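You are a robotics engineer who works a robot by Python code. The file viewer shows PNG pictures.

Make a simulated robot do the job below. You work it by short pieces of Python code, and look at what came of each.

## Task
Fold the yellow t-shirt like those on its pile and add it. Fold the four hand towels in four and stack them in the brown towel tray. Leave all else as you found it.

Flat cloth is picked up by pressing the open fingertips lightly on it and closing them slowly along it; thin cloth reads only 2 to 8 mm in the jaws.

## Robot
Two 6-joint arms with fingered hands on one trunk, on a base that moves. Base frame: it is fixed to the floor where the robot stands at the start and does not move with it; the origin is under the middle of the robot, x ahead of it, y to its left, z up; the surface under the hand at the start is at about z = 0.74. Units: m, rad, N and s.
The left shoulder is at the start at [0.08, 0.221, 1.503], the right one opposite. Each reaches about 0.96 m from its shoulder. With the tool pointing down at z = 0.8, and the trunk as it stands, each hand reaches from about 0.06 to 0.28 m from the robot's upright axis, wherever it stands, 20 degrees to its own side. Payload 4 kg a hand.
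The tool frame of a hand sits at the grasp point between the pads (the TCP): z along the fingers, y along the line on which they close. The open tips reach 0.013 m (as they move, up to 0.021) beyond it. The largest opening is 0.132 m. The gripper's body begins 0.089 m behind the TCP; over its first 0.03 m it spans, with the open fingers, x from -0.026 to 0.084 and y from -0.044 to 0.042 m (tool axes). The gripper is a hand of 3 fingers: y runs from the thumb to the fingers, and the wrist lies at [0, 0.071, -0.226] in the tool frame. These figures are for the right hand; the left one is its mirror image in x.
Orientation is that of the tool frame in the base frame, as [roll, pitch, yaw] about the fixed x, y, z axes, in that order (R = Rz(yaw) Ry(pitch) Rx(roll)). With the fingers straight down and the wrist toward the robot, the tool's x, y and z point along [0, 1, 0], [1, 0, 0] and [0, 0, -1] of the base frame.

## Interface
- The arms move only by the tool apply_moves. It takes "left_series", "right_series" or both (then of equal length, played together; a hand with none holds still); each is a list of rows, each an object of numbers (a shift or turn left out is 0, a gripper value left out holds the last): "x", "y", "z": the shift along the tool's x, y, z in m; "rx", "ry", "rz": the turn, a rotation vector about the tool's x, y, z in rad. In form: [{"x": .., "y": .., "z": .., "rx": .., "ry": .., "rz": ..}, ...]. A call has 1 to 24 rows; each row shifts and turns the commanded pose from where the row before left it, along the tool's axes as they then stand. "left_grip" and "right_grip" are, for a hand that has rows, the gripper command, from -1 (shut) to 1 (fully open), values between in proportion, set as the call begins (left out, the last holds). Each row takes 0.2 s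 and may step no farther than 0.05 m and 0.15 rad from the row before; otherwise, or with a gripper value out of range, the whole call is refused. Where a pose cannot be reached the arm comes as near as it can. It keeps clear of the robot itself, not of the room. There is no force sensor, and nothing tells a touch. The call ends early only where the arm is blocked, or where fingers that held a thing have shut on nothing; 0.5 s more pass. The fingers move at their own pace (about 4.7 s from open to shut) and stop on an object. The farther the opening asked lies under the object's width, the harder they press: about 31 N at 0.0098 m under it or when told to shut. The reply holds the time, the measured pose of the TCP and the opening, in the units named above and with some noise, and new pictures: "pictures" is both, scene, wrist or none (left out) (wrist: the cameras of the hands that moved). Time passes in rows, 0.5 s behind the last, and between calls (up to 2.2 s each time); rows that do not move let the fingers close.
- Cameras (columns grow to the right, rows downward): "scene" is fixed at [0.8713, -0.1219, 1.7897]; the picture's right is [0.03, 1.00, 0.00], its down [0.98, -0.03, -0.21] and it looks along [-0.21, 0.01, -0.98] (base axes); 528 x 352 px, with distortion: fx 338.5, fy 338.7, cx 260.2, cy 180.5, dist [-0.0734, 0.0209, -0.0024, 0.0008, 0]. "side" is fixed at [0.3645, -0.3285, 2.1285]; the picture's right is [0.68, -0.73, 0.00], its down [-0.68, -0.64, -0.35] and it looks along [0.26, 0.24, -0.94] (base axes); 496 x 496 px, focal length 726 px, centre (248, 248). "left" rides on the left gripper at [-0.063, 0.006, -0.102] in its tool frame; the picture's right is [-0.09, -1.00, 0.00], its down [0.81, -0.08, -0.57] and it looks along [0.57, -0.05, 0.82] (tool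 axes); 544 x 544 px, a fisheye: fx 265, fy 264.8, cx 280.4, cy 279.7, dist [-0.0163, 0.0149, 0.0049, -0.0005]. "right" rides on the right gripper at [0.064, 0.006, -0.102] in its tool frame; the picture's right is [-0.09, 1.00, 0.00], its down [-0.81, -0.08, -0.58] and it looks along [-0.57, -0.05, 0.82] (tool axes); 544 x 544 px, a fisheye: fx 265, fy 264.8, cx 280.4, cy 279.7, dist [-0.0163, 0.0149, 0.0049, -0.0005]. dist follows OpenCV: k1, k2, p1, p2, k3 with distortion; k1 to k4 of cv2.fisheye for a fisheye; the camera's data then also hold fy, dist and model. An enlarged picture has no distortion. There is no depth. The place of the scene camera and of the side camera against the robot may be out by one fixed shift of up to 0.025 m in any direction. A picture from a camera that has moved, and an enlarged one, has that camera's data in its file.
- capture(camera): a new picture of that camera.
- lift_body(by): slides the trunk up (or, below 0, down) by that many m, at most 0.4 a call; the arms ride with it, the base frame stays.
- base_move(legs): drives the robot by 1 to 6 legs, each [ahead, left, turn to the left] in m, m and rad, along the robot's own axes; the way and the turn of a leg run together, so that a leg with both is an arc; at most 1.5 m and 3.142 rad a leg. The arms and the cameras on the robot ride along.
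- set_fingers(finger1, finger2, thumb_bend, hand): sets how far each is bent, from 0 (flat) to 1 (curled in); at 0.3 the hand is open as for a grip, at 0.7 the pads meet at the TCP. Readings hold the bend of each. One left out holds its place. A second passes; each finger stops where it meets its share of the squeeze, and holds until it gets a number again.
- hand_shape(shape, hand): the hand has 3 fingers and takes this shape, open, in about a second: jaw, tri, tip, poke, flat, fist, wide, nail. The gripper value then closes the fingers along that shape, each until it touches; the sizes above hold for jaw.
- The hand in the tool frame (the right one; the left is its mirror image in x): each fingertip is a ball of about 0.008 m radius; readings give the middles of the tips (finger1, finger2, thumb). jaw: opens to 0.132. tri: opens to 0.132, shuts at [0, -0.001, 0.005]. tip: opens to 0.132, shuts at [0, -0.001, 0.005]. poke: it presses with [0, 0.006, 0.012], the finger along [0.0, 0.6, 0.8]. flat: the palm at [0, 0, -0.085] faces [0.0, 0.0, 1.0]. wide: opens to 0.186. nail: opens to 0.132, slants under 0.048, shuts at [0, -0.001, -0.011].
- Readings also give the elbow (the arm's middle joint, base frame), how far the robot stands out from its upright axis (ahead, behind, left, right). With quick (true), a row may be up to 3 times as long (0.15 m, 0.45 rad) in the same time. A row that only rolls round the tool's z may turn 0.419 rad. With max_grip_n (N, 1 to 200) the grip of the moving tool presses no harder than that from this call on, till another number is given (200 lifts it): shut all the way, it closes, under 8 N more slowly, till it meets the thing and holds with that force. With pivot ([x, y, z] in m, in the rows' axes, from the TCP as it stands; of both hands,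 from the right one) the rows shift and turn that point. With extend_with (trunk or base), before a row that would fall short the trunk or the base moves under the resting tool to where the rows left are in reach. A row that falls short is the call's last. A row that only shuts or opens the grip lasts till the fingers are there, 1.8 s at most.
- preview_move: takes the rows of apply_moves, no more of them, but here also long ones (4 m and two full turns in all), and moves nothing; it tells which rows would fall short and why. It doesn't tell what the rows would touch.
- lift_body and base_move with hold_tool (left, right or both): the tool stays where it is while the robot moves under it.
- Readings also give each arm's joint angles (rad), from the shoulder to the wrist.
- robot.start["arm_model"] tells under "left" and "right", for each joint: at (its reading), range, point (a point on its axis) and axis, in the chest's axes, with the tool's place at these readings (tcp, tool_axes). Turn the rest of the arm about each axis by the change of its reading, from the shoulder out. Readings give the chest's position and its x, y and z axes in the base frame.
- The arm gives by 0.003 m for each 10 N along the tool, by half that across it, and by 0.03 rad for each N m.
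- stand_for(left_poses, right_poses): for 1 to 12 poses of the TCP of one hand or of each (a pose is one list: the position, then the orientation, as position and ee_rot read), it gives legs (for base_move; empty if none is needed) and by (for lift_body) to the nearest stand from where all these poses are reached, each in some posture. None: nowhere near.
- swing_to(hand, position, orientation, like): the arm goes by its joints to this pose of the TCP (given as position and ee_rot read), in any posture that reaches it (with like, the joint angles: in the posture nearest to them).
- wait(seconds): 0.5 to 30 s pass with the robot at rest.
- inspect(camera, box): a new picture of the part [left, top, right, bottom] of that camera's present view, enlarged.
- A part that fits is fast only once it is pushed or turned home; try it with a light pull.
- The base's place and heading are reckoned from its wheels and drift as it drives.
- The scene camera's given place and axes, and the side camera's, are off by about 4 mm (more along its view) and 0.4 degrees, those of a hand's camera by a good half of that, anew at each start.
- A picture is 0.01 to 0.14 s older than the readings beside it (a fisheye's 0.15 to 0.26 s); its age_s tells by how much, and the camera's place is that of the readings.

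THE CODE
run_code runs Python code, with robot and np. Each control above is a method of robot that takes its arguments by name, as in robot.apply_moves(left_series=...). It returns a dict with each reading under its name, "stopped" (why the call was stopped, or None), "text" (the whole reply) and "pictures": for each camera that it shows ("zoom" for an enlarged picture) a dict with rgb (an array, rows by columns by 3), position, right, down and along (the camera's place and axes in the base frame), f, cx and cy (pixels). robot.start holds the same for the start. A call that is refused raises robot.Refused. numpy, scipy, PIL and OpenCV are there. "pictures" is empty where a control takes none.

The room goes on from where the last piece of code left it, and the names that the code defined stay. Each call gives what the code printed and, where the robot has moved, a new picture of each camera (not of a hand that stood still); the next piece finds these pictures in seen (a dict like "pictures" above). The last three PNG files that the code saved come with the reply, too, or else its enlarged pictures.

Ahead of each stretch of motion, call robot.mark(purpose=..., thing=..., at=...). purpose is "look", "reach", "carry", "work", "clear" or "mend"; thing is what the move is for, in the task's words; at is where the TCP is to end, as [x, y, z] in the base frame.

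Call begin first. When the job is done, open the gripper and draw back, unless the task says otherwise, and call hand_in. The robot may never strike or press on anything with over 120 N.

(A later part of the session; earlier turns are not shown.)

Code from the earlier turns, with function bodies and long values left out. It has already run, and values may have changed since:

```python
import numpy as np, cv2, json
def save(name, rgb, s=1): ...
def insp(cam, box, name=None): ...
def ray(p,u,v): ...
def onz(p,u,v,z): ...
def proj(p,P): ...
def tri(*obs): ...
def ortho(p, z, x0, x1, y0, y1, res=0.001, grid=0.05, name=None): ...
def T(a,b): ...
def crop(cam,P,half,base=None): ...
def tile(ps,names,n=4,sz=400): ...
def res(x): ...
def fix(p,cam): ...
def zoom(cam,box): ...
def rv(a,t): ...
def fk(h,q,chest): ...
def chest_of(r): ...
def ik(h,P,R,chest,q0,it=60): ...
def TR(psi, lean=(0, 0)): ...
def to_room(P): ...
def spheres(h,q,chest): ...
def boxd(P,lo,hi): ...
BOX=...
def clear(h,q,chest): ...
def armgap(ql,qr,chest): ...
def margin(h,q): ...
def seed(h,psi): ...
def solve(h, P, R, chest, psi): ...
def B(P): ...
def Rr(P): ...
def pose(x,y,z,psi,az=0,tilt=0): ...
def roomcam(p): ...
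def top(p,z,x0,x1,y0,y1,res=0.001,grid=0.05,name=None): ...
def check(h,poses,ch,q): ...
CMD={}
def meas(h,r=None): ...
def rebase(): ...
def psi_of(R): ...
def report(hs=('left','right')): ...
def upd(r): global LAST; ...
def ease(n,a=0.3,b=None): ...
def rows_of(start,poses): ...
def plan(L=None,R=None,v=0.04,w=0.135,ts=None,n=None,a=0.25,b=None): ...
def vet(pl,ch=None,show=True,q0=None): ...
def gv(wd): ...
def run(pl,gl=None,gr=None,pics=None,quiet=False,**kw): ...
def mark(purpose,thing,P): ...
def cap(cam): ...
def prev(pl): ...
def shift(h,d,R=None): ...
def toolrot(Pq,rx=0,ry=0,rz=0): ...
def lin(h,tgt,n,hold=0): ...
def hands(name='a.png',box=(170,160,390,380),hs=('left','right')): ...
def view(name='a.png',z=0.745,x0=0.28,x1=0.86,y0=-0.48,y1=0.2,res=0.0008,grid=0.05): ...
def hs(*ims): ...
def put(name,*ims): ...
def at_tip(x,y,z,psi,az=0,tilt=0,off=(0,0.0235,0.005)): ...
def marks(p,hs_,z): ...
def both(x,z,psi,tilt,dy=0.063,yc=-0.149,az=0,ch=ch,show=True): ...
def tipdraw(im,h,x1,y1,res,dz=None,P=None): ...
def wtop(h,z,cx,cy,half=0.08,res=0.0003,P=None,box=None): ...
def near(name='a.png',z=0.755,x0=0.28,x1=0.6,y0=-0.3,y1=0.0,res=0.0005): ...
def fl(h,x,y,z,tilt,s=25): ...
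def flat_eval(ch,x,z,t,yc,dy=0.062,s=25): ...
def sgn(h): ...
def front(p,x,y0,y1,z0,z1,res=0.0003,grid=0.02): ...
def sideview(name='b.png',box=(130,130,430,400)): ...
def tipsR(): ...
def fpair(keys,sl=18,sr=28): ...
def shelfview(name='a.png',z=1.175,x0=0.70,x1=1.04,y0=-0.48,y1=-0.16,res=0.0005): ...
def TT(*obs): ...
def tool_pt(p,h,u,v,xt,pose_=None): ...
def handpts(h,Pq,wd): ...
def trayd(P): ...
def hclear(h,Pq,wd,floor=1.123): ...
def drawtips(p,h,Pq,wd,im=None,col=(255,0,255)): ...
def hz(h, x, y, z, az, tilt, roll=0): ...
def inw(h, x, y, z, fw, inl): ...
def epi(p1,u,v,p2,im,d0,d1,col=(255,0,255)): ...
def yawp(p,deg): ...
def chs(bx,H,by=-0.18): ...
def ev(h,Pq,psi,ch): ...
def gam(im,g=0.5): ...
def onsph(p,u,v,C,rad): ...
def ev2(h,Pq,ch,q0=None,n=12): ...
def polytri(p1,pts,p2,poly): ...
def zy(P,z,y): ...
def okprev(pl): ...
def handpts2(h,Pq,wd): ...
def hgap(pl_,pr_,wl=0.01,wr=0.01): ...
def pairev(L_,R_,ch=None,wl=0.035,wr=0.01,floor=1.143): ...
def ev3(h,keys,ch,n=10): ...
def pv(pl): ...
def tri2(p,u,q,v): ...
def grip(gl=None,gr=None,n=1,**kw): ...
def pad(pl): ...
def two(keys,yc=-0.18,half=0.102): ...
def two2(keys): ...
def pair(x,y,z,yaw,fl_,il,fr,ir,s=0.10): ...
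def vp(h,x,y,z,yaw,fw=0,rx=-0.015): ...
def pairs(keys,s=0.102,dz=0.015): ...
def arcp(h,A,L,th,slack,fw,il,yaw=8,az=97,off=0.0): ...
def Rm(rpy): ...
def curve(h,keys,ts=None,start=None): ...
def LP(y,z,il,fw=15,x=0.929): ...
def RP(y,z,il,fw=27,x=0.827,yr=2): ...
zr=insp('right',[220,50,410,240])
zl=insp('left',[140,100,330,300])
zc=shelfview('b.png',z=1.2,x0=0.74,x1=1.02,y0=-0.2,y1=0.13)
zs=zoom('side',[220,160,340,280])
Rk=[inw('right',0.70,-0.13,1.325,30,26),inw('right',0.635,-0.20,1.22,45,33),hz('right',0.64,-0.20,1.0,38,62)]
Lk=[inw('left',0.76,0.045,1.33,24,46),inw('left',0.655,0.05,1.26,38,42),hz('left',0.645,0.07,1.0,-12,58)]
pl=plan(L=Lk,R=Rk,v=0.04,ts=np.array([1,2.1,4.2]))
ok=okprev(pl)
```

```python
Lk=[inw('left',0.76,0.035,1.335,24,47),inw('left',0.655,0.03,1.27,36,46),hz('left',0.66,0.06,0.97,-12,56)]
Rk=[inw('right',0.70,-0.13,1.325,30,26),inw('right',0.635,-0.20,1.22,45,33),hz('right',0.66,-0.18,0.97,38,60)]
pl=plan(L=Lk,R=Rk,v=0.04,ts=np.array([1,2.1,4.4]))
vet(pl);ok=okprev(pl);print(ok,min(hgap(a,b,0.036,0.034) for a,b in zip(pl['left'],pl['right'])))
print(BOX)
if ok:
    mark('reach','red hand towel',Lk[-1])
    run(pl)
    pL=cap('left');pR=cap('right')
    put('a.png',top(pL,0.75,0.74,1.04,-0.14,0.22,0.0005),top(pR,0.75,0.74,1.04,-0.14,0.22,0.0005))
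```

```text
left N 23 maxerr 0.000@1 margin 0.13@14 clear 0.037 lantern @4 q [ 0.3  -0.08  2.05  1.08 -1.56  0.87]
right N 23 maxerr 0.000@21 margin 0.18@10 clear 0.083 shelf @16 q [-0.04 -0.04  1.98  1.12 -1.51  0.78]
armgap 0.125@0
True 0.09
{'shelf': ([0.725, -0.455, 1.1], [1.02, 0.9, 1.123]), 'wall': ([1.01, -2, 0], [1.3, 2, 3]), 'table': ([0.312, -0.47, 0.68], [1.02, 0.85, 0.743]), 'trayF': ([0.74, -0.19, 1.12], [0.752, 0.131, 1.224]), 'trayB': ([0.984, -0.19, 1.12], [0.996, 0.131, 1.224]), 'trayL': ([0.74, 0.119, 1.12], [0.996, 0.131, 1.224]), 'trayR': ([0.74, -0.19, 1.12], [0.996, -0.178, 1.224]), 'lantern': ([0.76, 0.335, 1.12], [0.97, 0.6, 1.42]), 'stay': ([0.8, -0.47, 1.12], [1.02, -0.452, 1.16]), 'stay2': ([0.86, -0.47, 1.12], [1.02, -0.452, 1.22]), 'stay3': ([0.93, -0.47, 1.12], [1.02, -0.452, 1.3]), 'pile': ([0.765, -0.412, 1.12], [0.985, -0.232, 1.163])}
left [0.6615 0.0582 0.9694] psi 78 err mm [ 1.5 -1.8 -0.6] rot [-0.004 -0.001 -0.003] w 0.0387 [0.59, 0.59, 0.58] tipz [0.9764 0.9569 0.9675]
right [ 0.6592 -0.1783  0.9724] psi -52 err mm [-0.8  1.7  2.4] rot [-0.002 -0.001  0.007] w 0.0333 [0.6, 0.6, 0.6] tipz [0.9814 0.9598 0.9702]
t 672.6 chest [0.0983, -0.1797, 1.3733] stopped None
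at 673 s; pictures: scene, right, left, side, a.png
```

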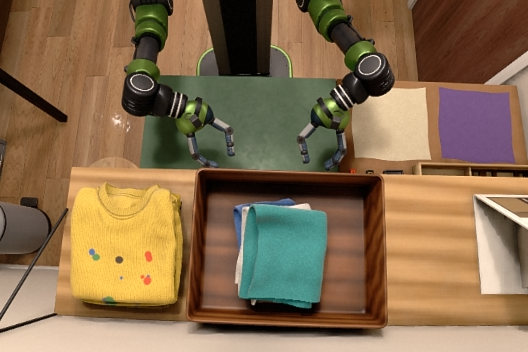

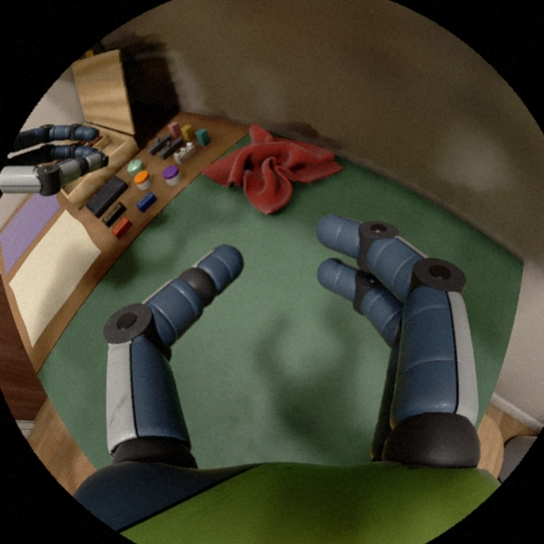

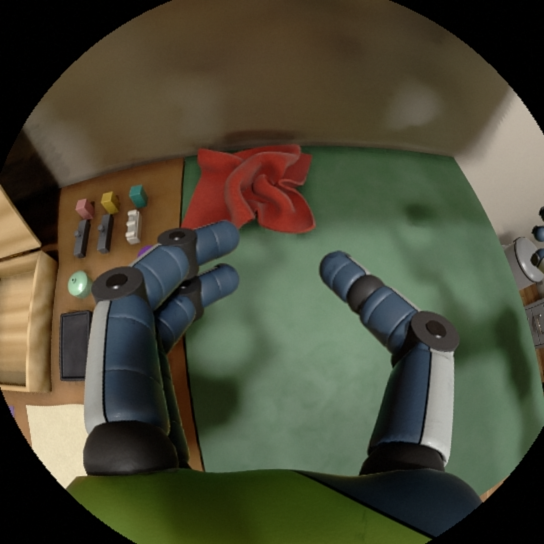

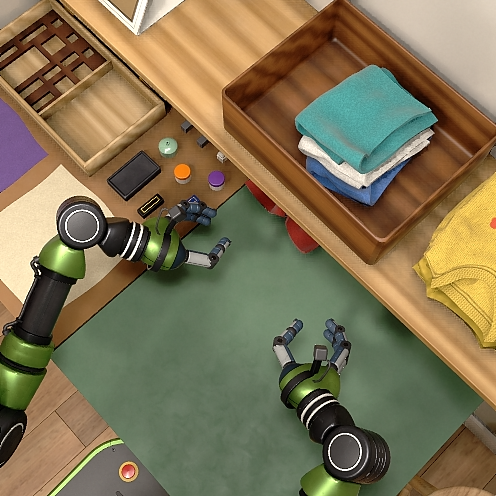

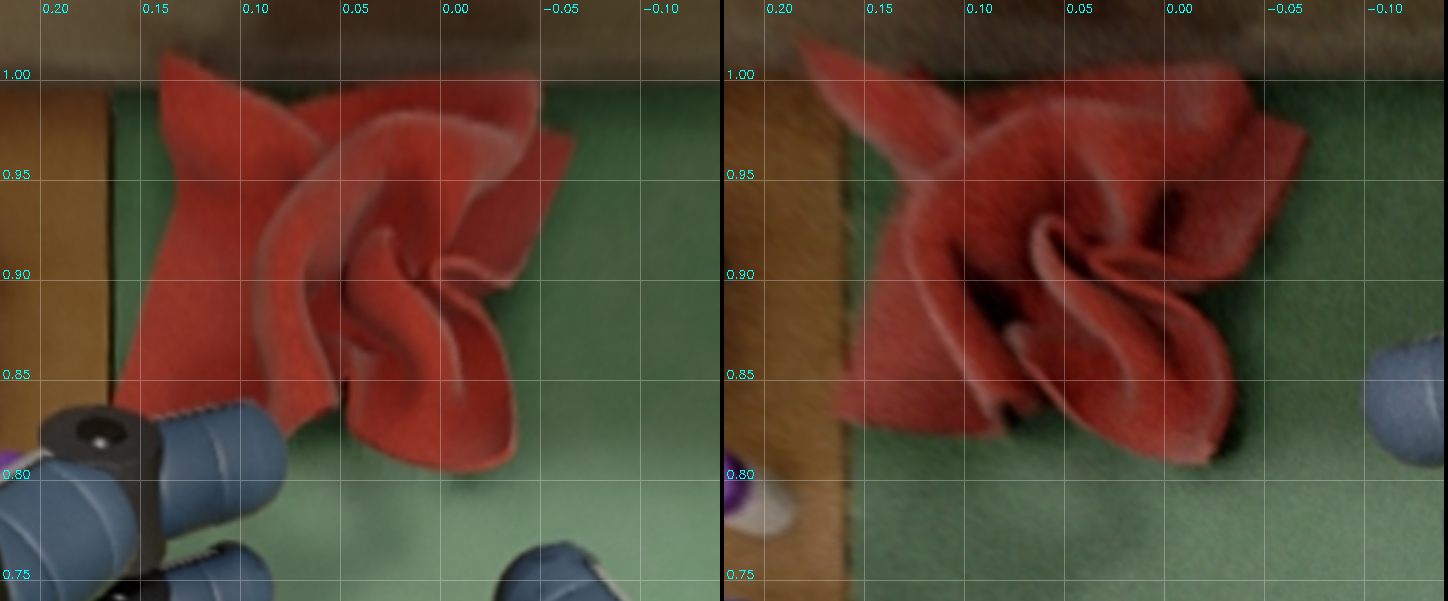

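```python
zr=insp('right',[195,105,350,230]);zl=insp('left',[180,125,330,250])
print(zr['rgb'].shape,zl['rgb'].shape)
put('a.png',cv2.resize(gam(zl['rgb'],0.7),None,fx=1.6,fy=1.6,interpolation=cv2.INTER_CUBIC))
put('b.png',cv2.resize(gam(zr['rgb'],0.7),None,fx=1.6,fy=1.6,interpolation=cv2.INTER_CUBIC))
zs=zoom('side',[235,170,325,260]);put('c.png',zs['rgb'],top(zs,0.75,0.76,0.9,-0.06,0.2,0.0004,0.02))
```

```text
(544, 544, 3) (544, 544, 3)
at 673 s; pictures: a.png, b.png, c.png
```

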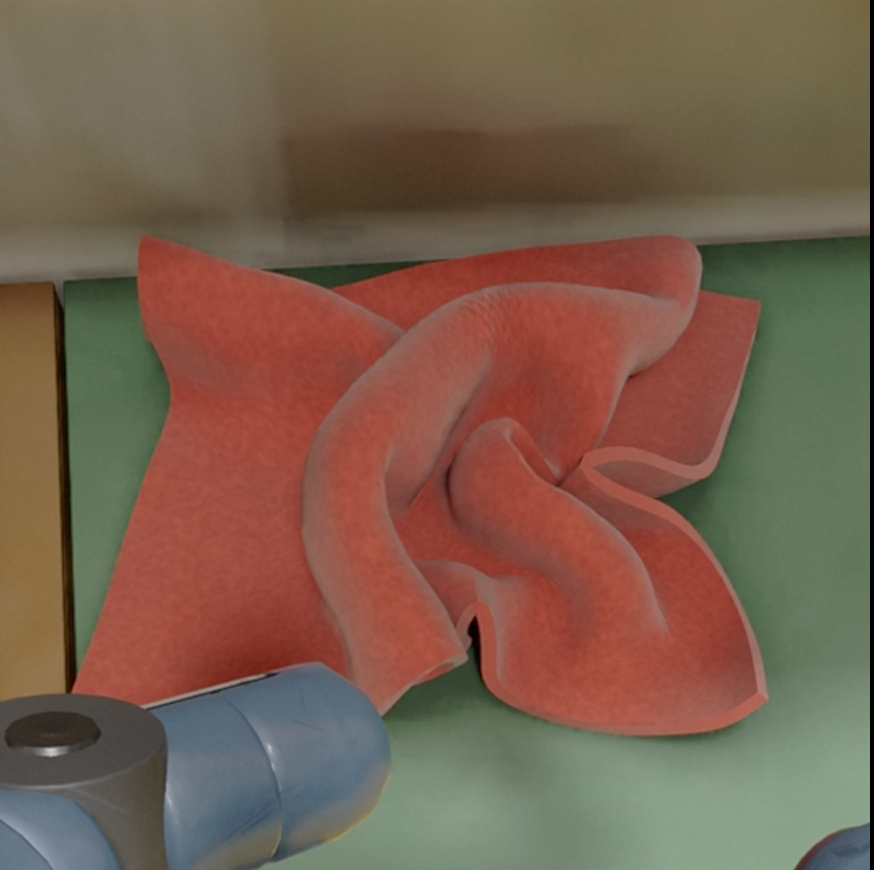

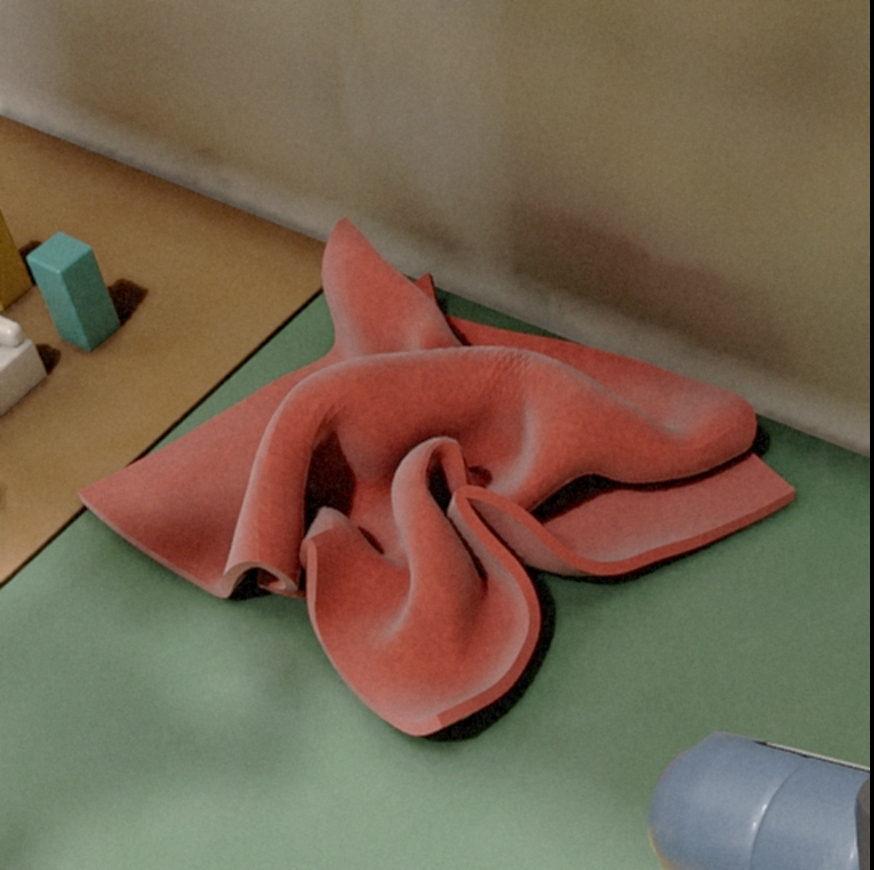

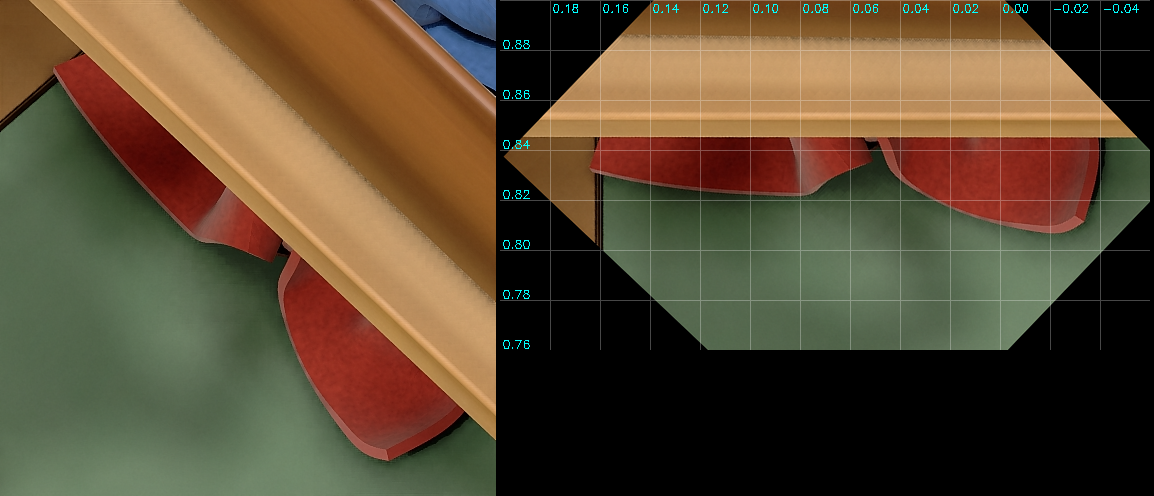

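```python
k=1/1.6
print('B',tri2(zl,(760*k,694*k),zr,(436*k,716*k)))
print('B low',tri2(zl,(767*k,700*k),zr,(441*k,727*k)))
print('C',tri2(zl,(760*k,301*k),zr,(794*k,490*k)))
print('D?',tri2(zl,(143*k,237*k),zr,(345*k,219*k)))
zl2=insp('left',[270,190,325,245]);zr2=insp('right',[238,165,298,225])
put('a.png',gam(zl2['rgb'],0.7),gam(zr2['rgb'],0.7))
put('b.png',top(zl2,0.75,0.78,0.89,-0.06,0.05,0.0002,0.01),top(zr2,0.75,0.78,0.89,-0.06,0.05,0.0002,0.01))
```

```text
B (array([ 0.8074, -0.0315,  0.7648]), np.float64(0.003983136546201239))
B low (array([ 0.8065, -0.034 ,  0.7622]), np.float64(0.0035156162114554587))
C (array([ 0.9759, -0.0711,  0.7456]), np.float64(0.003279998733727762))
D? (array([0.9692, 0.1295, 0.7886]), np.float64(0.004732821803894178))
at 673 s; pictures: a.png, b.png
```

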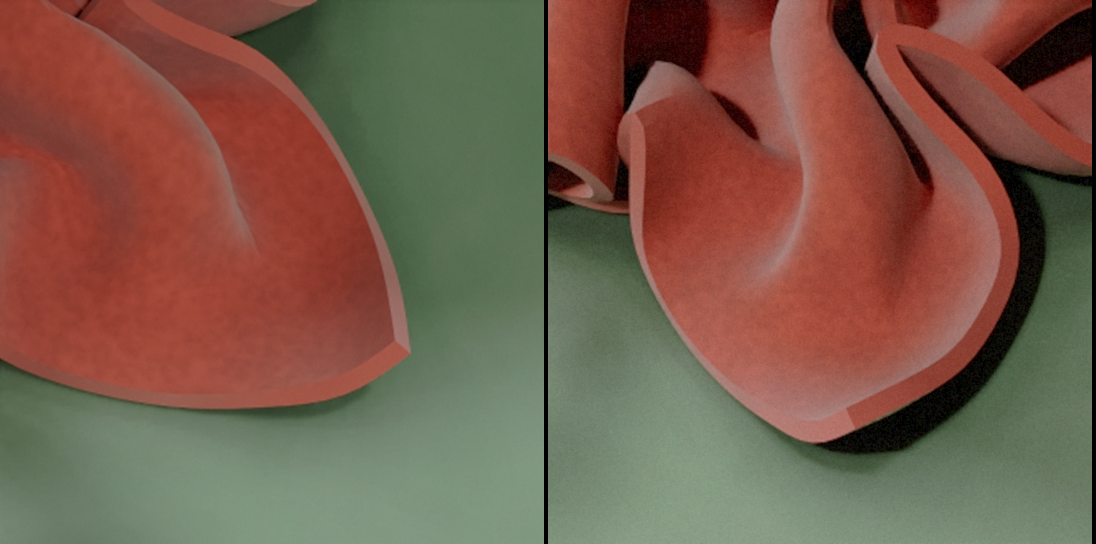

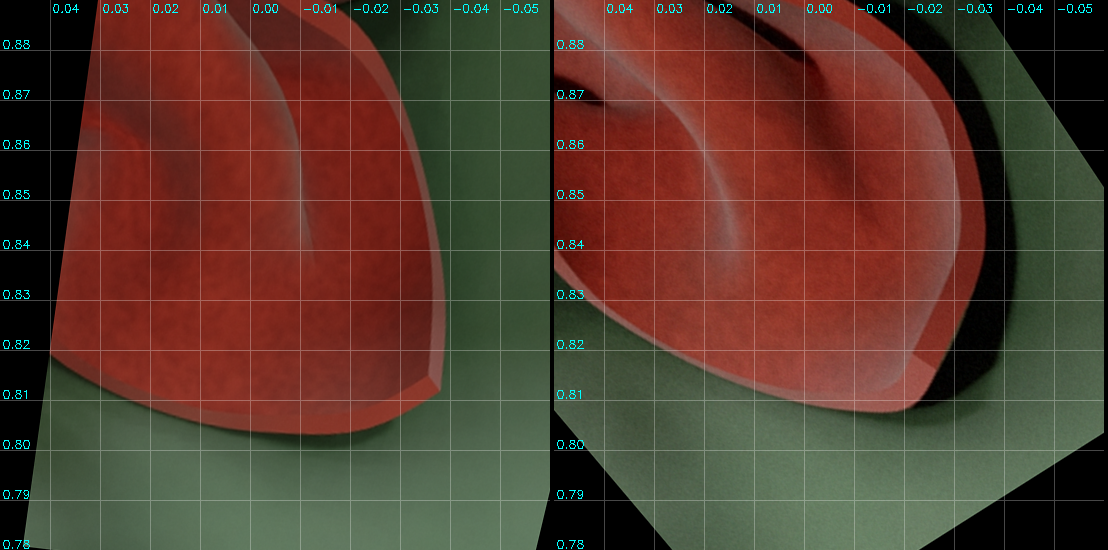

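```python
print(tri2(zl2,(394,342),zr2,(299,408)),tri2(zl2,(410,352),zr2,(309,428)))
zs3=zoom('side',[285,220,325,260]);put('a.png',zs3['rgb'])
print('short');Es=polytri(zl2,[(405,320),(400,290),(391,260),(380,230),(355,175),(325,120)],zr2,[(309,428),(360,400),(410,368),(450,315),(470,250),(458,190),(430,140),(390,90),(360,60)])
print('long');El=polytri(zl2,[(380,378),(330,398),(250,408),(170,406),(90,392)],zr2,[(309,428),(275,442),(240,435),(190,400),(140,350),(100,280),(82,220)])
print('ridge end',tri2(zl2,(255,250),zr2,(215,280)))
```

```text
(array([ 0.8084, -0.031 ,  0.7641]), np.float64(0.004074519044155711)) (array([ 0.8071, -0.0342,  0.7619]), np.float64(0.003671964946494477))
short
(405, 320) [ 0.8118 -0.0344  0.7617] 0.0001 [320. 422.]
(400, 290) [ 0.8202 -0.0358  0.7591] 0.0 [352. 405.]
(391, 260) [ 0.8289 -0.0365  0.7561] 0.0 [381. 387.]
(380, 230) [ 0.8381 -0.0369  0.7528] 0.0 [410. 368.]
(355, 175) [ 0.8525 -0.0351  0.7511] 0.0 [443. 324.]
(325, 120) [ 0.8653 -0.0313  0.7522] 0.0001 [463. 272.]
long
(380, 378) [ 0.7978 -0.0258  0.7663] 0.0002 [240. 435.]
(330, 398) [ 0.8032 -0.0195  0.7544] 0.0016 [243. 436.]
(250, 408) [ 0.8131 -0.0084  0.7368] 0.0018 [241. 435.]
(170, 406) [0.8252 0.0036 0.7177] 0.0008 [241. 435.]
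(90, 392) [0.8483 0.0147 0.6858] 0.0 [279. 440.]
ridge end (array([ 0.8195, -0.0051,  0.7771]), np.float64(0.00013730605731992505))
at 673 s; pictures: a.png
```

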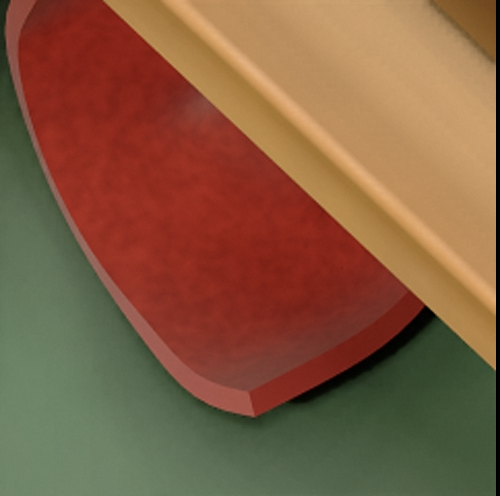

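```python
print(report())
for H in(1.373,1.34,1.31):
  for bx in (0.10,0.16):
    ch=chs(bx,H)
    for yaw,fw,inl in[(-20,5,10),(-10,8,12),(-10,8,22),(0,10,20),(-20,12,20)]:
        G=yawp(inw('right',0.823,-0.025,0.757,fw,inl),yaw)
        pre=yawp(inw('right',0.72,-0.10,0.82,25,inl),yaw/2)
        print(H,bx,(yaw,fw,inl),ev3('right',[pre,G],ch))
```

```text
left [0.6615 0.0582 0.9694] psi 78 err mm [ 1.5 -1.8 -0.6] rot [-0.004 -0.001 -0.003] w 0.0387 [0.59, 0.59, 0.58] tipz [0.9764 0.9569 0.9675]
right [ 0.6592 -0.1783  0.9724] psi -52 err mm [-0.8  1.7  2.4] rot [-0.002 -0.001  0.007] w 0.0333 [0.6, 0.6, 0.6] tipz [0.9814 0.9598 0.9702]
t 672.6 chest [0.0983, -0.1797, 1.3733] stopped None
None
1.373 0.1 (-20, 5, 10) e0.044 m0.40 (path 0.32) c0.054 q[ 0.43  0.79 -0.66  1.87]
1.373 0.1 (-10, 8, 12) e0.043 m0.40 (path 0.18) c0.056 q[ 0.43  0.92 -0.77  1.59]
1.373 0.1 (-10, 8, 22) e0.038 m0.40 (path 0.22) c0.052 q[ 0.43  1.22 -0.81  1.33]
1.373 0.1 (0, 10, 20) e0.046 m0.50 (path 0.37) c0.061 q[ 0.53  1.11 -0.96  1.32]
1.373 0.1 (-20, 12, 20) e0.017 m0.49 (path 0.24) c0.046 q[ 0.53  1.16 -0.6   1.44]
1.373 0.16 (-20, 5, 10) e0.000 m0.56 (path 0.46) c0.043 q[ 0.6   0.84 -0.7   1.86]
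1.373 0.16 (-10, 8, 12) e0.000 m0.52 (path 0.47) c0.041 q[ 0.56  0.97 -0.79  1.58]
1.373 0.16 (-10, 8, 22) e0.000 m0.52 (path 0.48) c0.034 q[ 0.55  1.25 -0.84  1.33]
1.373 0.16 (0, 10, 20) e0.001 m0.18 (path 0.18) c0.035 q[ 0.21  1.3  -0.92  1.06]
1.373 0.16 (-20, 12, 20) e0.000 m0.75 (path 0.47) c0.035 q[ 0.79  1.07 -0.64  1.59]
1.34 0.1 (-20, 5, 10) e0.022 m0.40 (path 0.33) c0.050 q[ 0.43  0.81 -0.7   1.86]
1.34 0.1 (-10, 8, 12) e0.023 m0.40 (path 0.18) c0.050 q[ 0.43  0.92 -0.81  1.6 ]
1.34 0.1 (-10, 8, 22) e0.019 m0.40 (path 0.18) c0.043 q[ 0.43  1.21 -0.85  1.36]
1.34 0.1 (0, 10, 20) e0.029 m0.46 (path 0.41) c0.051 q[ 0.49  1.12 -1.    1.33]
1.34 0.1 (-20, 12, 20) e0.000 m0.40 (path 0.40) c0.035 q[ 0.44  1.2  -0.63  1.41]
1.34 0.16 (-20, 5, 10) e0.000 m0.77 (path 0.39) c0.043 q[ 0.81  0.72 -0.81  2.01]
1.34 0.16 (-10, 8, 12) e0.000 m0.75 (path 0.39) c0.041 q[ 0.79  0.86 -0.89  1.75]
1.34 0.16 (-10, 8, 22) e0.000 m0.76 (path 0.40) c0.034 q[ 0.79  1.12 -0.9   1.53]
1.34 0.16 (0, 10, 20) e0.000 m0.63 (path 0.40) c0.035 q[ 0.67  1.12 -1.02  1.37]
1.34 0.16 (-20, 12, 20) e0.000 m0.93 (path 0.40) c0.035 q[ 0.96  0.93 -0.71  1.76]
1.31 0.1 (-20, 5, 10) e0.000 m0.18 (path 0.18) c0.043 q[ 0.21  0.93 -0.67  1.71]
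1.31 0.1 (-10, 8, 12) e0.002 m0.19 (path 0.19) c0.042 q[ 0.22  1.03 -0.79  1.48]
1.31 0.1 (-10, 8, 22) e0.001 m0.18 (path 0.18) c0.034 q[ 0.21  1.29 -0.85  1.24]
1.31 0.1 (0, 10, 20) e0.014 m0.46 (path 0.38) c0.044 q[ 0.5   1.11 -1.03  1.36]
1.31 0.1 (-20, 12, 20) e0.000 m0.66 (path 0.48) c0.035 q[ 0.69  1.01 -0.71  1.65]
1.31 0.16 (-20, 5, 10) e0.000 m0.90 (path 0.32) c0.043 q[ 0.94  0.66 -0.89  2.1 ]
1.31 0.16 (-10, 8, 12) e0.000 m0.89 (path 0.33) c0.041 q[ 0.93  0.8  -0.97  1.85]
1.31 0.16 (-10, 8, 22) e0.000 m0.90 (path 0.34) c0.034 q[ 0.94  1.04 -0.96  1.66]
1.31 0.16 (0, 10, 20) e0.000 m0.80 (path 0.34) c0.035 q[ 0.84  1.06 -1.08  1.5 ]
1.31 0.16 (-20, 12, 20) e0.000 m1.05 (path 0.33) c0.035 q[ 1.08  0.84 -0.77  1.88]
at 673 s; pictures: none, as the robot has not moved
```

```python
def tipsat(Pq,wd): return np.array([Rr(Pq[0]+Pq[1]@np.array(v)) for v in[(0.012,wd/2+0.008,0.005),(-0.012,wd/2+0.008,0.005),(0,-wd/2-0.009,0.004)]]).round(4)
G=yawp(inw('right',0.8245,-0.019,0.7625,5,16),-18)
print(tipsat(G,0.038),tipsat(G,0.004))
ch=chs(0.098,1.298)
old=dict(CMD)
for h in CMD: CMD[h]=(CMD[h][0]-np.array([0,0,0.075]),CMD[h][1])
pre=yawp(inw('right',0.815,-0.03,0.80,9,17),-18)
Rk=[yawp(inw('right',0.745,-0.10,0.835,28,20),-8),pre]
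pl=plan(R=Rk,v=0.03);vet(pl,ch)
print(ev3('right',Rk+[G],ch))
CMD.update(old)
put('a.png',drawtips(zl2,'right',G,0.038),drawtips(zr2,'right',G,0.038))
```

```text
[[ 0.8293 -0.0464  0.7513]
 [ 0.8066 -0.039   0.7493]
 [ 0.8328  0.0078  0.7664]] [[ 0.834  -0.0307  0.756 ]
 [ 0.8112 -0.0233  0.7539]
 [ 0.8282 -0.0079  0.7617]]
right N 15 maxerr 0.000@1 margin 0.51@0 clear 0.043 shelf @12 q [-0.37  0.66  0.92  0.81 -0.91  1.93]
armgap 0.133@10
e0.000 m0.46 (path 0.46) c0.044 q[ 0.49  0.97 -0.79  1.73]
at 673 s; pictures: a.png
```

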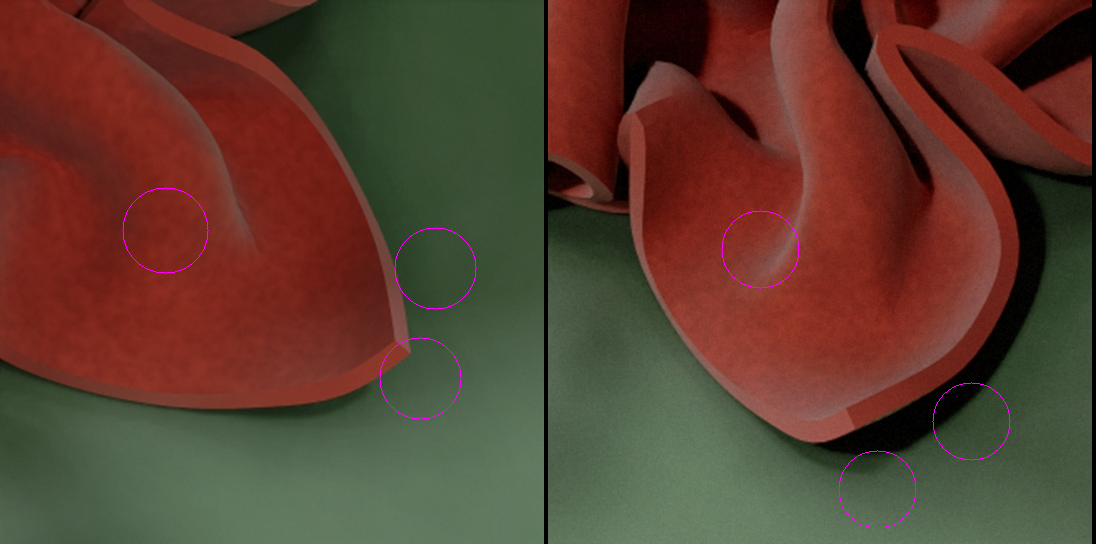

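```python
pre=yawp(inw('right',0.815,-0.038,0.79,8,17),-18)
mark('reach','red hand towel',pre)
upd(robot.lift_body(by=-0.075));rebase()
Rk=[yawp(inw('right',0.745,-0.10,0.832,28,20),-8),pre]
pl=plan(R=Rk,v=0.03);vet(pl)
if okprev(pl):
    run(pl,gr=0.038)
    pR=cap('right');zl2=insp('left',[230,120,380,270])
    put('a.png',drawtips(pR,'right',G,0.038),drawtips(zl2,'right',G,0.038))
    put('b.png',wtop('right',0.76,0.825,-0.02,0.06,0.0002))
```

```text
right N 14 maxerr 0.000@10 margin 0.50@0 clear 0.051 shelf @11 q [-0.35  0.66  0.9   0.84 -0.91  1.9 ]
armgap 0.136@8
right [ 0.8148 -0.0386  0.7892] psi -106 err mm [-0.2 -0.6 -0.8] rot [ 0.002 -0.003 -0.007] w 0.0369 [0.59, 0.59, 0.59] tipz [0.7792 0.7744 0.7928]
t 677.3 chest [0.0992, -0.1791, 1.2983] stopped None
at 677 s; pictures: scene, right, left, side, a.png, b.png
```

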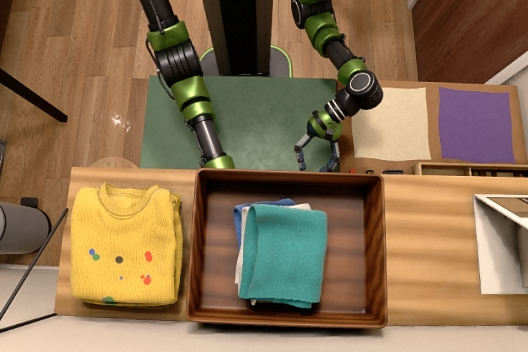

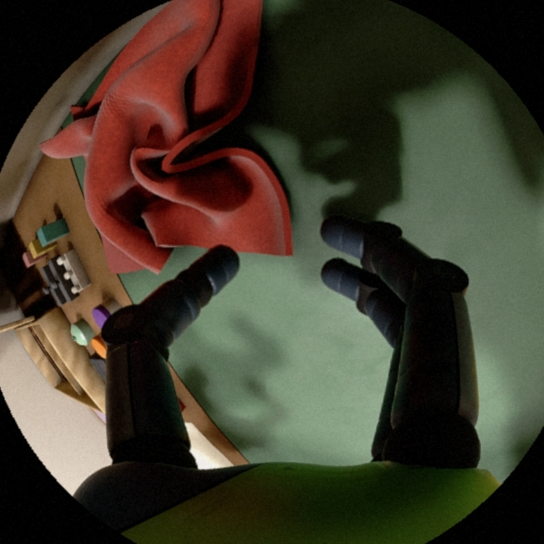

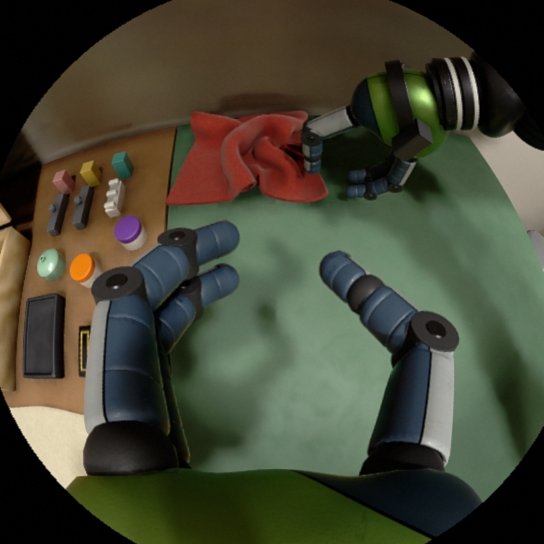

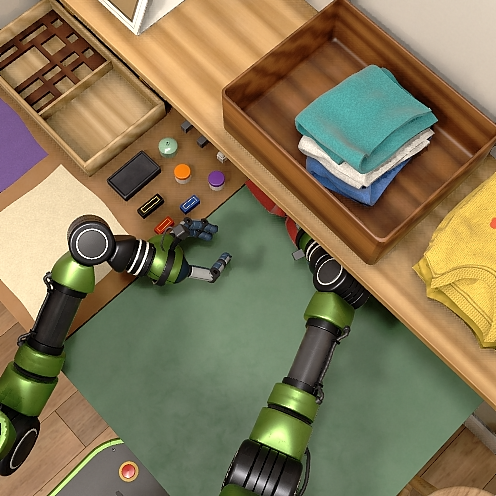

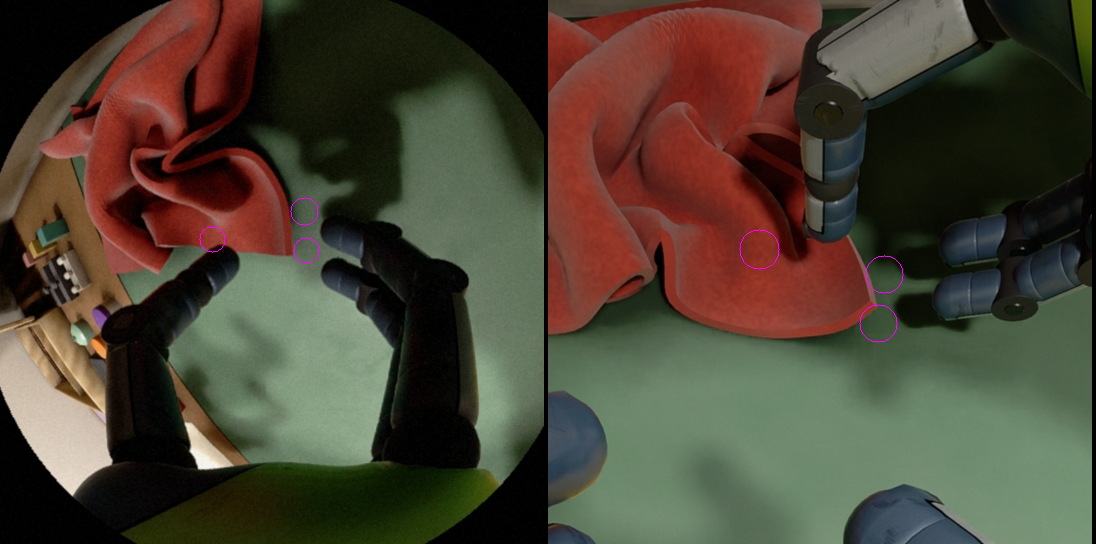

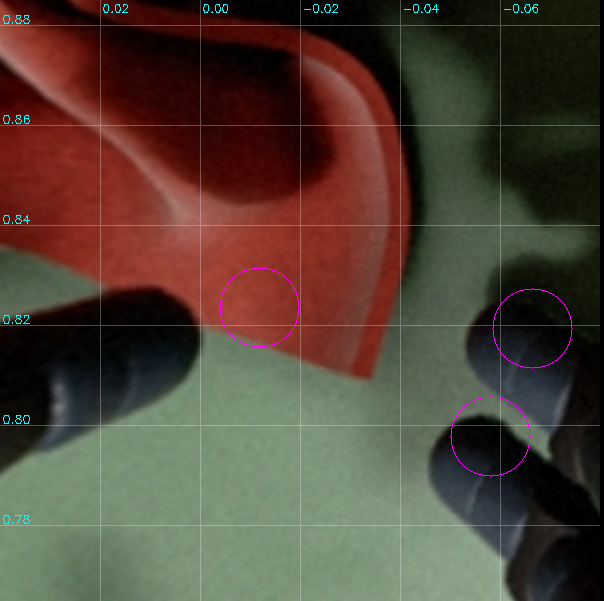

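```python
print(tri2(pR,(293,255),zl2,(328,307)))
G=yawp(inw('right',0.8265,-0.019,0.7638,5,16),-18)
mid=yawp(inw('right',0.823,-0.029,0.768,6,16),-18)
pl=plan(R=[mid,G],v=0.011);vet(pl)
if okprev(pl):
    mark('reach','red hand towel',G)
    run(pl)
    z1=insp('left',[270,130,380,240]);p1=cap('right')
    put('a.png',z1['rgb'],gam(p1['rgb'],0.7))
```

```text
(array([ 0.808 , -0.0348,  0.7589]), np.float64(0.0023366340073346565))
right N 5 maxerr 0.000@3 margin 0.46@4 clear 0.045 table @4 q [-0.36  0.84  0.5   0.97 -0.79  1.74]
armgap 0.158@0
right [ 0.8271 -0.02    0.7628] psi -107 err mm [ 0.6 -1.  -1. ] rot [ 0.002 -0.006 -0.005] w 0.0369 [0.59, 0.59, 0.59] tipz [0.7526 0.7489 0.7659]
t 678.7 chest [0.0994, -0.179, 1.2983] stopped None
at 679 s; pictures: scene, right, side, a.png
```

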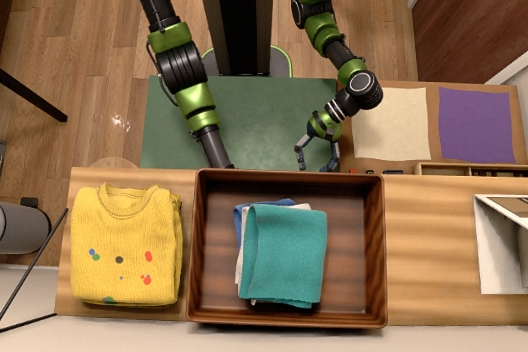

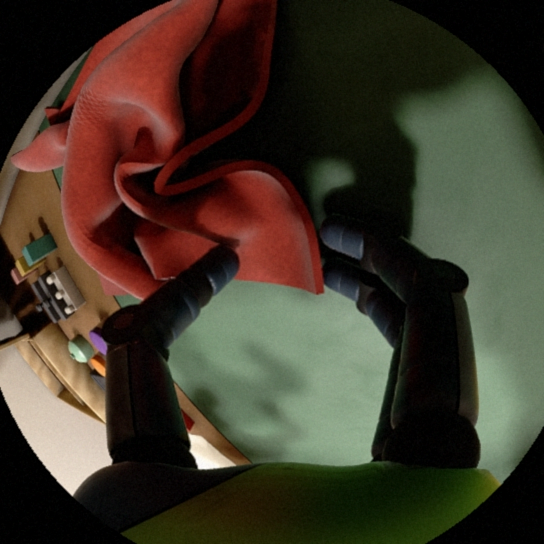

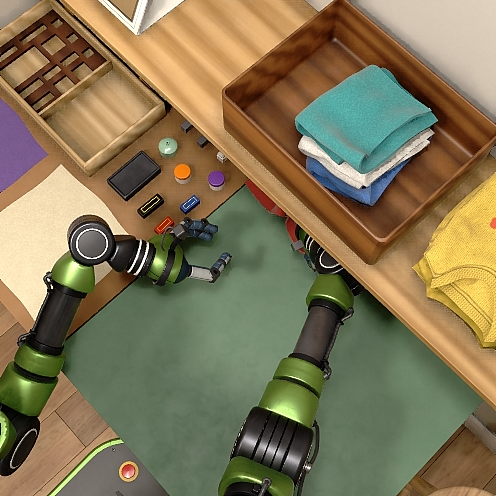

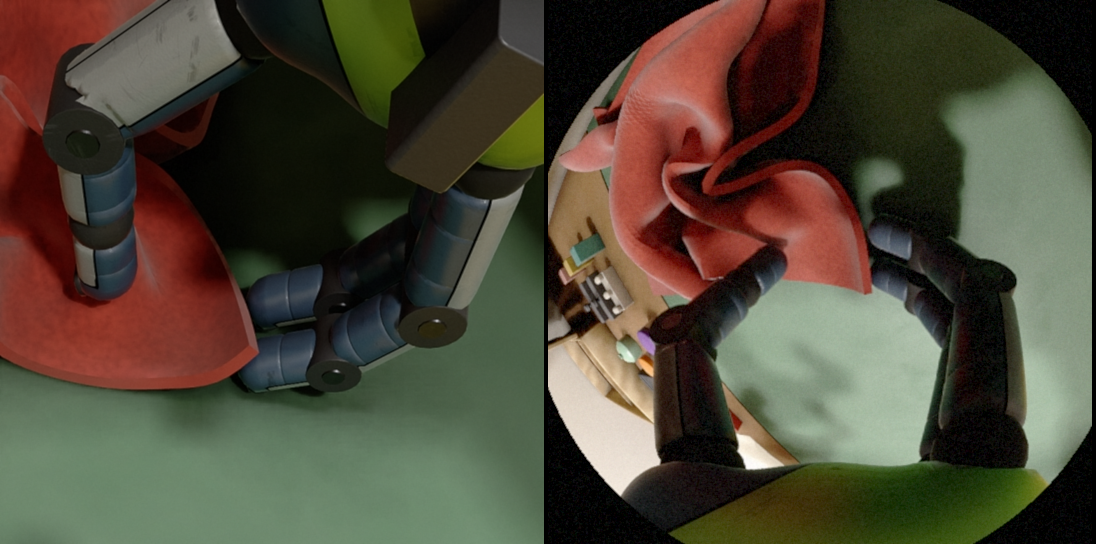

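```python
grip(gr=0.0)
z1=insp('left',[270,130,380,240]);p1=cap('right')
put('a.png',z1['rgb'],gam(p1['rgb'],0.7))
```

```text
right [ 0.8272 -0.0197  0.7631] psi -107 err mm [ 0.7 -0.7 -0.7] rot [ 0.002 -0.006 -0.005] w 0.0 [0.72, 0.7, 0.7] tipz [0.7583 0.7541 0.7605]
t 680.9 chest [0.0994, -0.179, 1.2983] stopped None
at 681 s; pictures: scene, right, side, a.png
```

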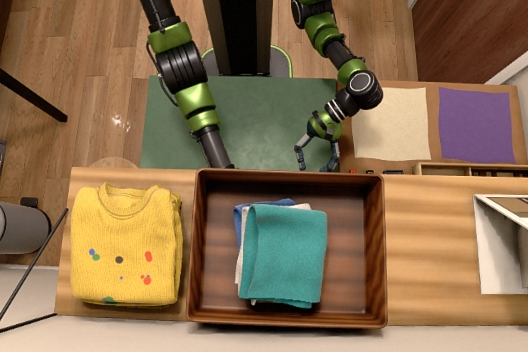

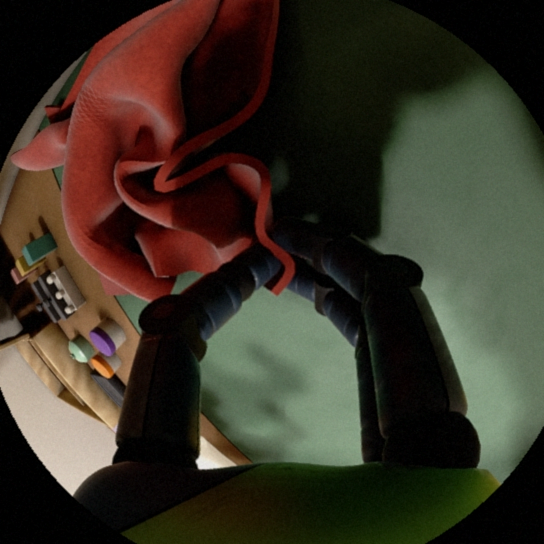

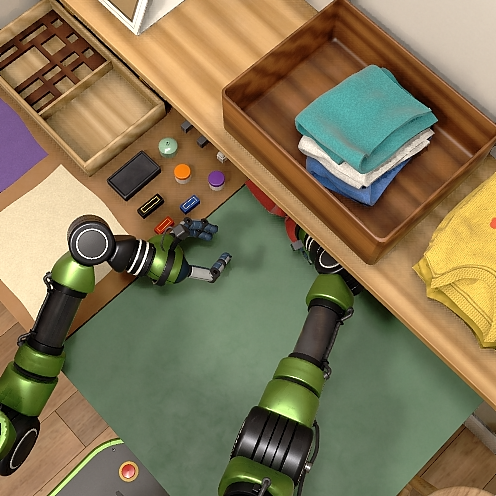

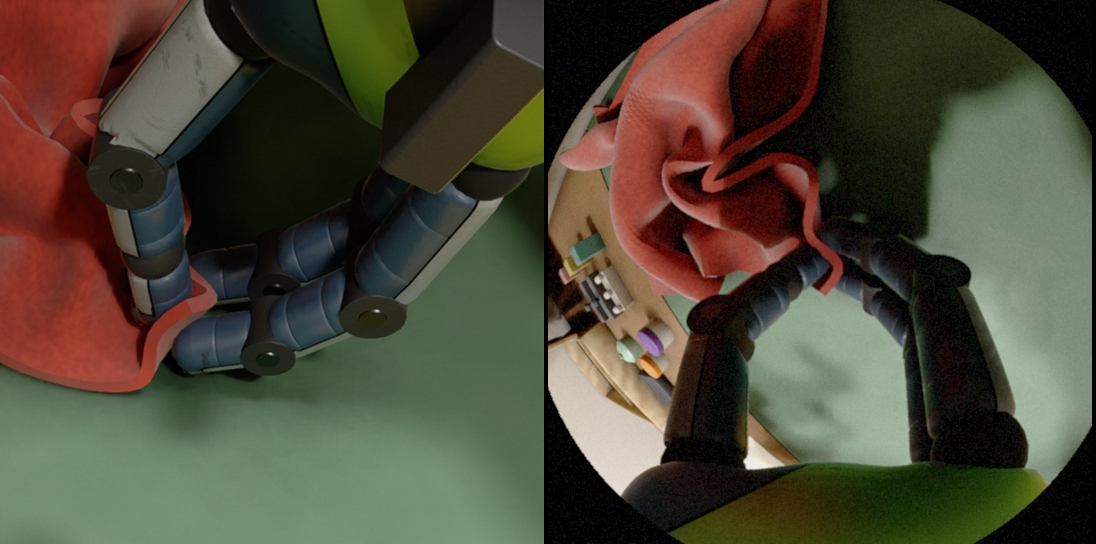

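```python
Rk=[yawp(inw('right',0.785,-0.07,0.79,14,18),-16),yawp(inw('right',0.70,-0.17,0.85,34,20),-6),hz('right',0.655,-0.235,0.98,28,56,3),hz('right',0.645,-0.25,1.105,25,66,3)]
Lk=[hz('left',0.645,0.055,0.90,-15,60,-1),hz('left',0.61,0.03,0.905,-25,70,-4),hz('left',0.575,-0.02,0.912,-38,82,-8),hz('left',0.565,-0.05,0.915,-42,88,-10)]
pl=plan(L=Lk,R=Rk,v=0.03,ts=np.array([1,2.7,4.7,6.3]))
vet(pl);ok=okprev(pl);print(ok,min(hgap(a,b,0.036,0.004) for a,b in zip(pl['left'],pl['right'])))
if ok:
    mark('carry','red hand towel',(B([0.645,-0.25,1.18]),None))
    run(pl,gl=0.032)
    upd(robot.lift_body(by=0.075));rebase();report()
    pL=cap('left');pR=cap('right')
    put('a.png',pL['rgb'],pR['rgb'])
```

```text
left N 26 maxerr 0.000@18 margin 0.23@17 clear 0.100 table @25 q [ 0.31 -0.24  1.88  1.67 -1.77  0.24]
right N 26 maxerr 0.000@0 margin 0.10@25 clear 0.046 table @0 q [ 0.09  0.09  2.46  1.12 -1.62  1.34]
armgap 0.154@4
True 0.109
left [ 0.5652 -0.0506  0.9141] psi 49 err mm [ 0.2 -0.6 -0.9] rot [ 0.001 -0.007  0.006] w 0.0322 [0.61, 0.6, 0.6] tipz [0.922  0.8984 0.9178]
right [ 0.6439 -0.2509  1.1038] psi -66 err mm [-1.1 -0.9 -1.2] rot [ 0.003  0.001 -0.002] w 0.0 [0.72, 0.71, 0.7] tipz [1.1115 1.09   1.1025]
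t 687.3 chest [0.0978, -0.1801, 1.2983] stopped None
left [ 0.5649 -0.0504  0.9882] psi 49 err mm [0. 0. 0.] rot [0. 0. 0.] w 0.0322 [0.61, 0.6, 0.6] tipz [0.996  0.9725 0.9919]
right [ 0.6439 -0.2507  1.1779] psi -66 err mm [0. 0. 0.] rot [0. 0. 0.] w 0.0 [0.72, 0.71, 0.7] tipz [1.1856 1.1641 1.1765]
t 688.9 chest [0.0974, -0.18, 1.3733] stopped None
at 690 s; pictures: scene, right, left, side, a.png
```

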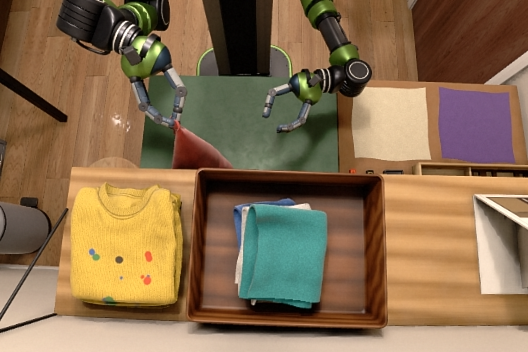

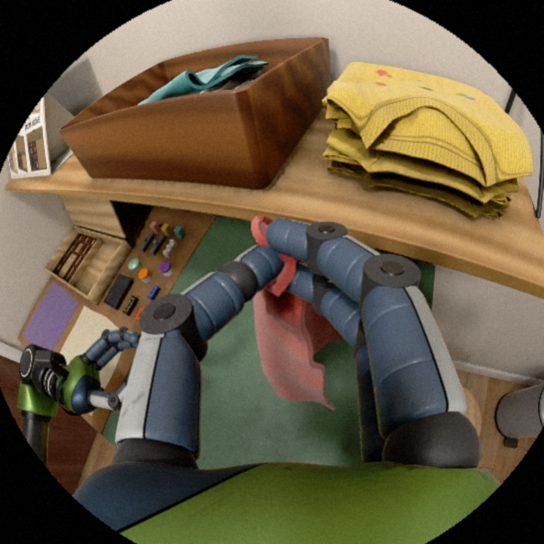

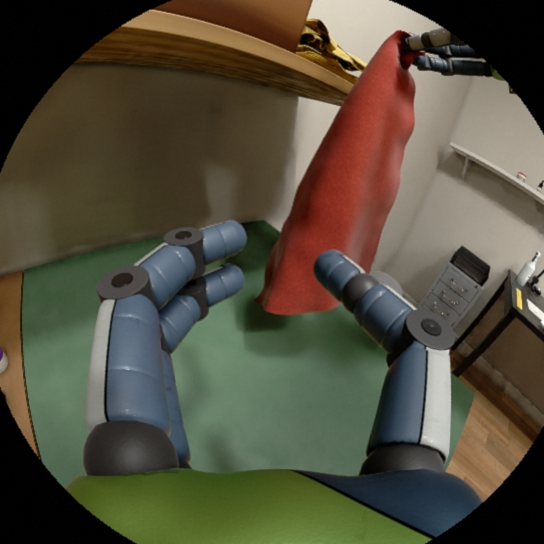

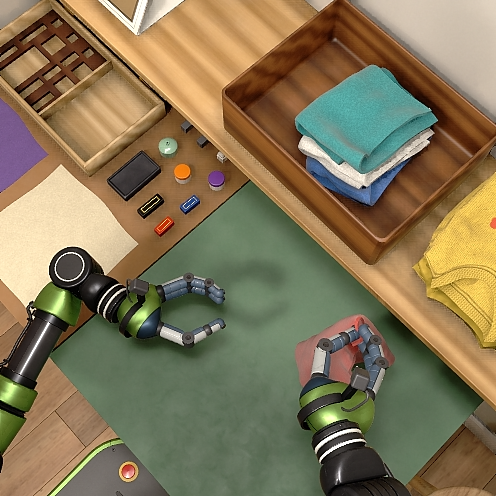

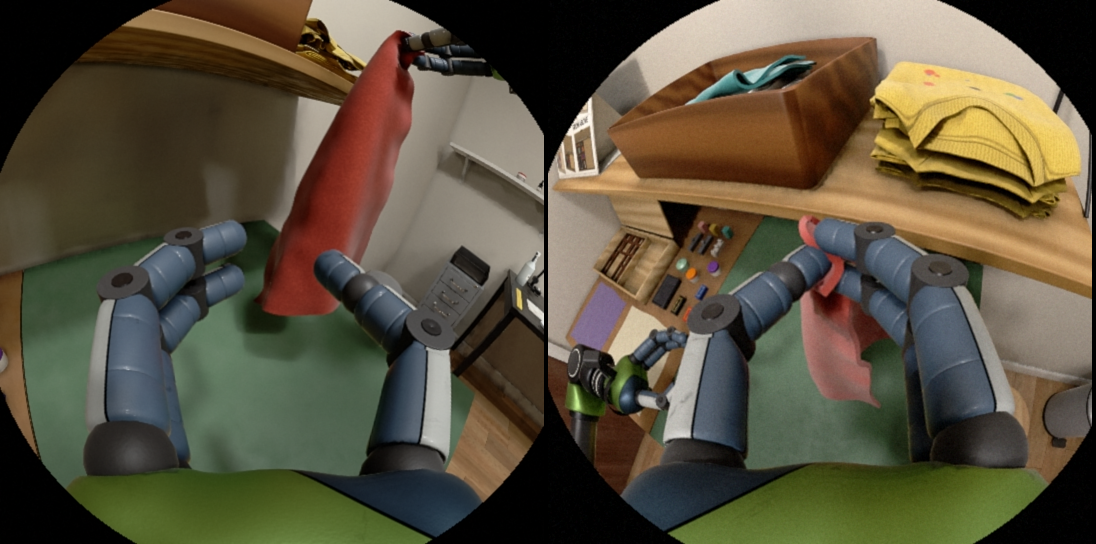

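```python
zr=insp('right',[220,200,400,420]);zl=insp('left',[230,20,460,330]);zs=zoom('side',[280,295,420,420]);zc=zoom('scene',[150,105,250,185])
put('a.png',gam(zr['rgb'],0.8),zl['rgb']);put('b.png',zs['rgb'],zc['rgb'])
```

```text
at 692 s; pictures: a.png, b.png
```

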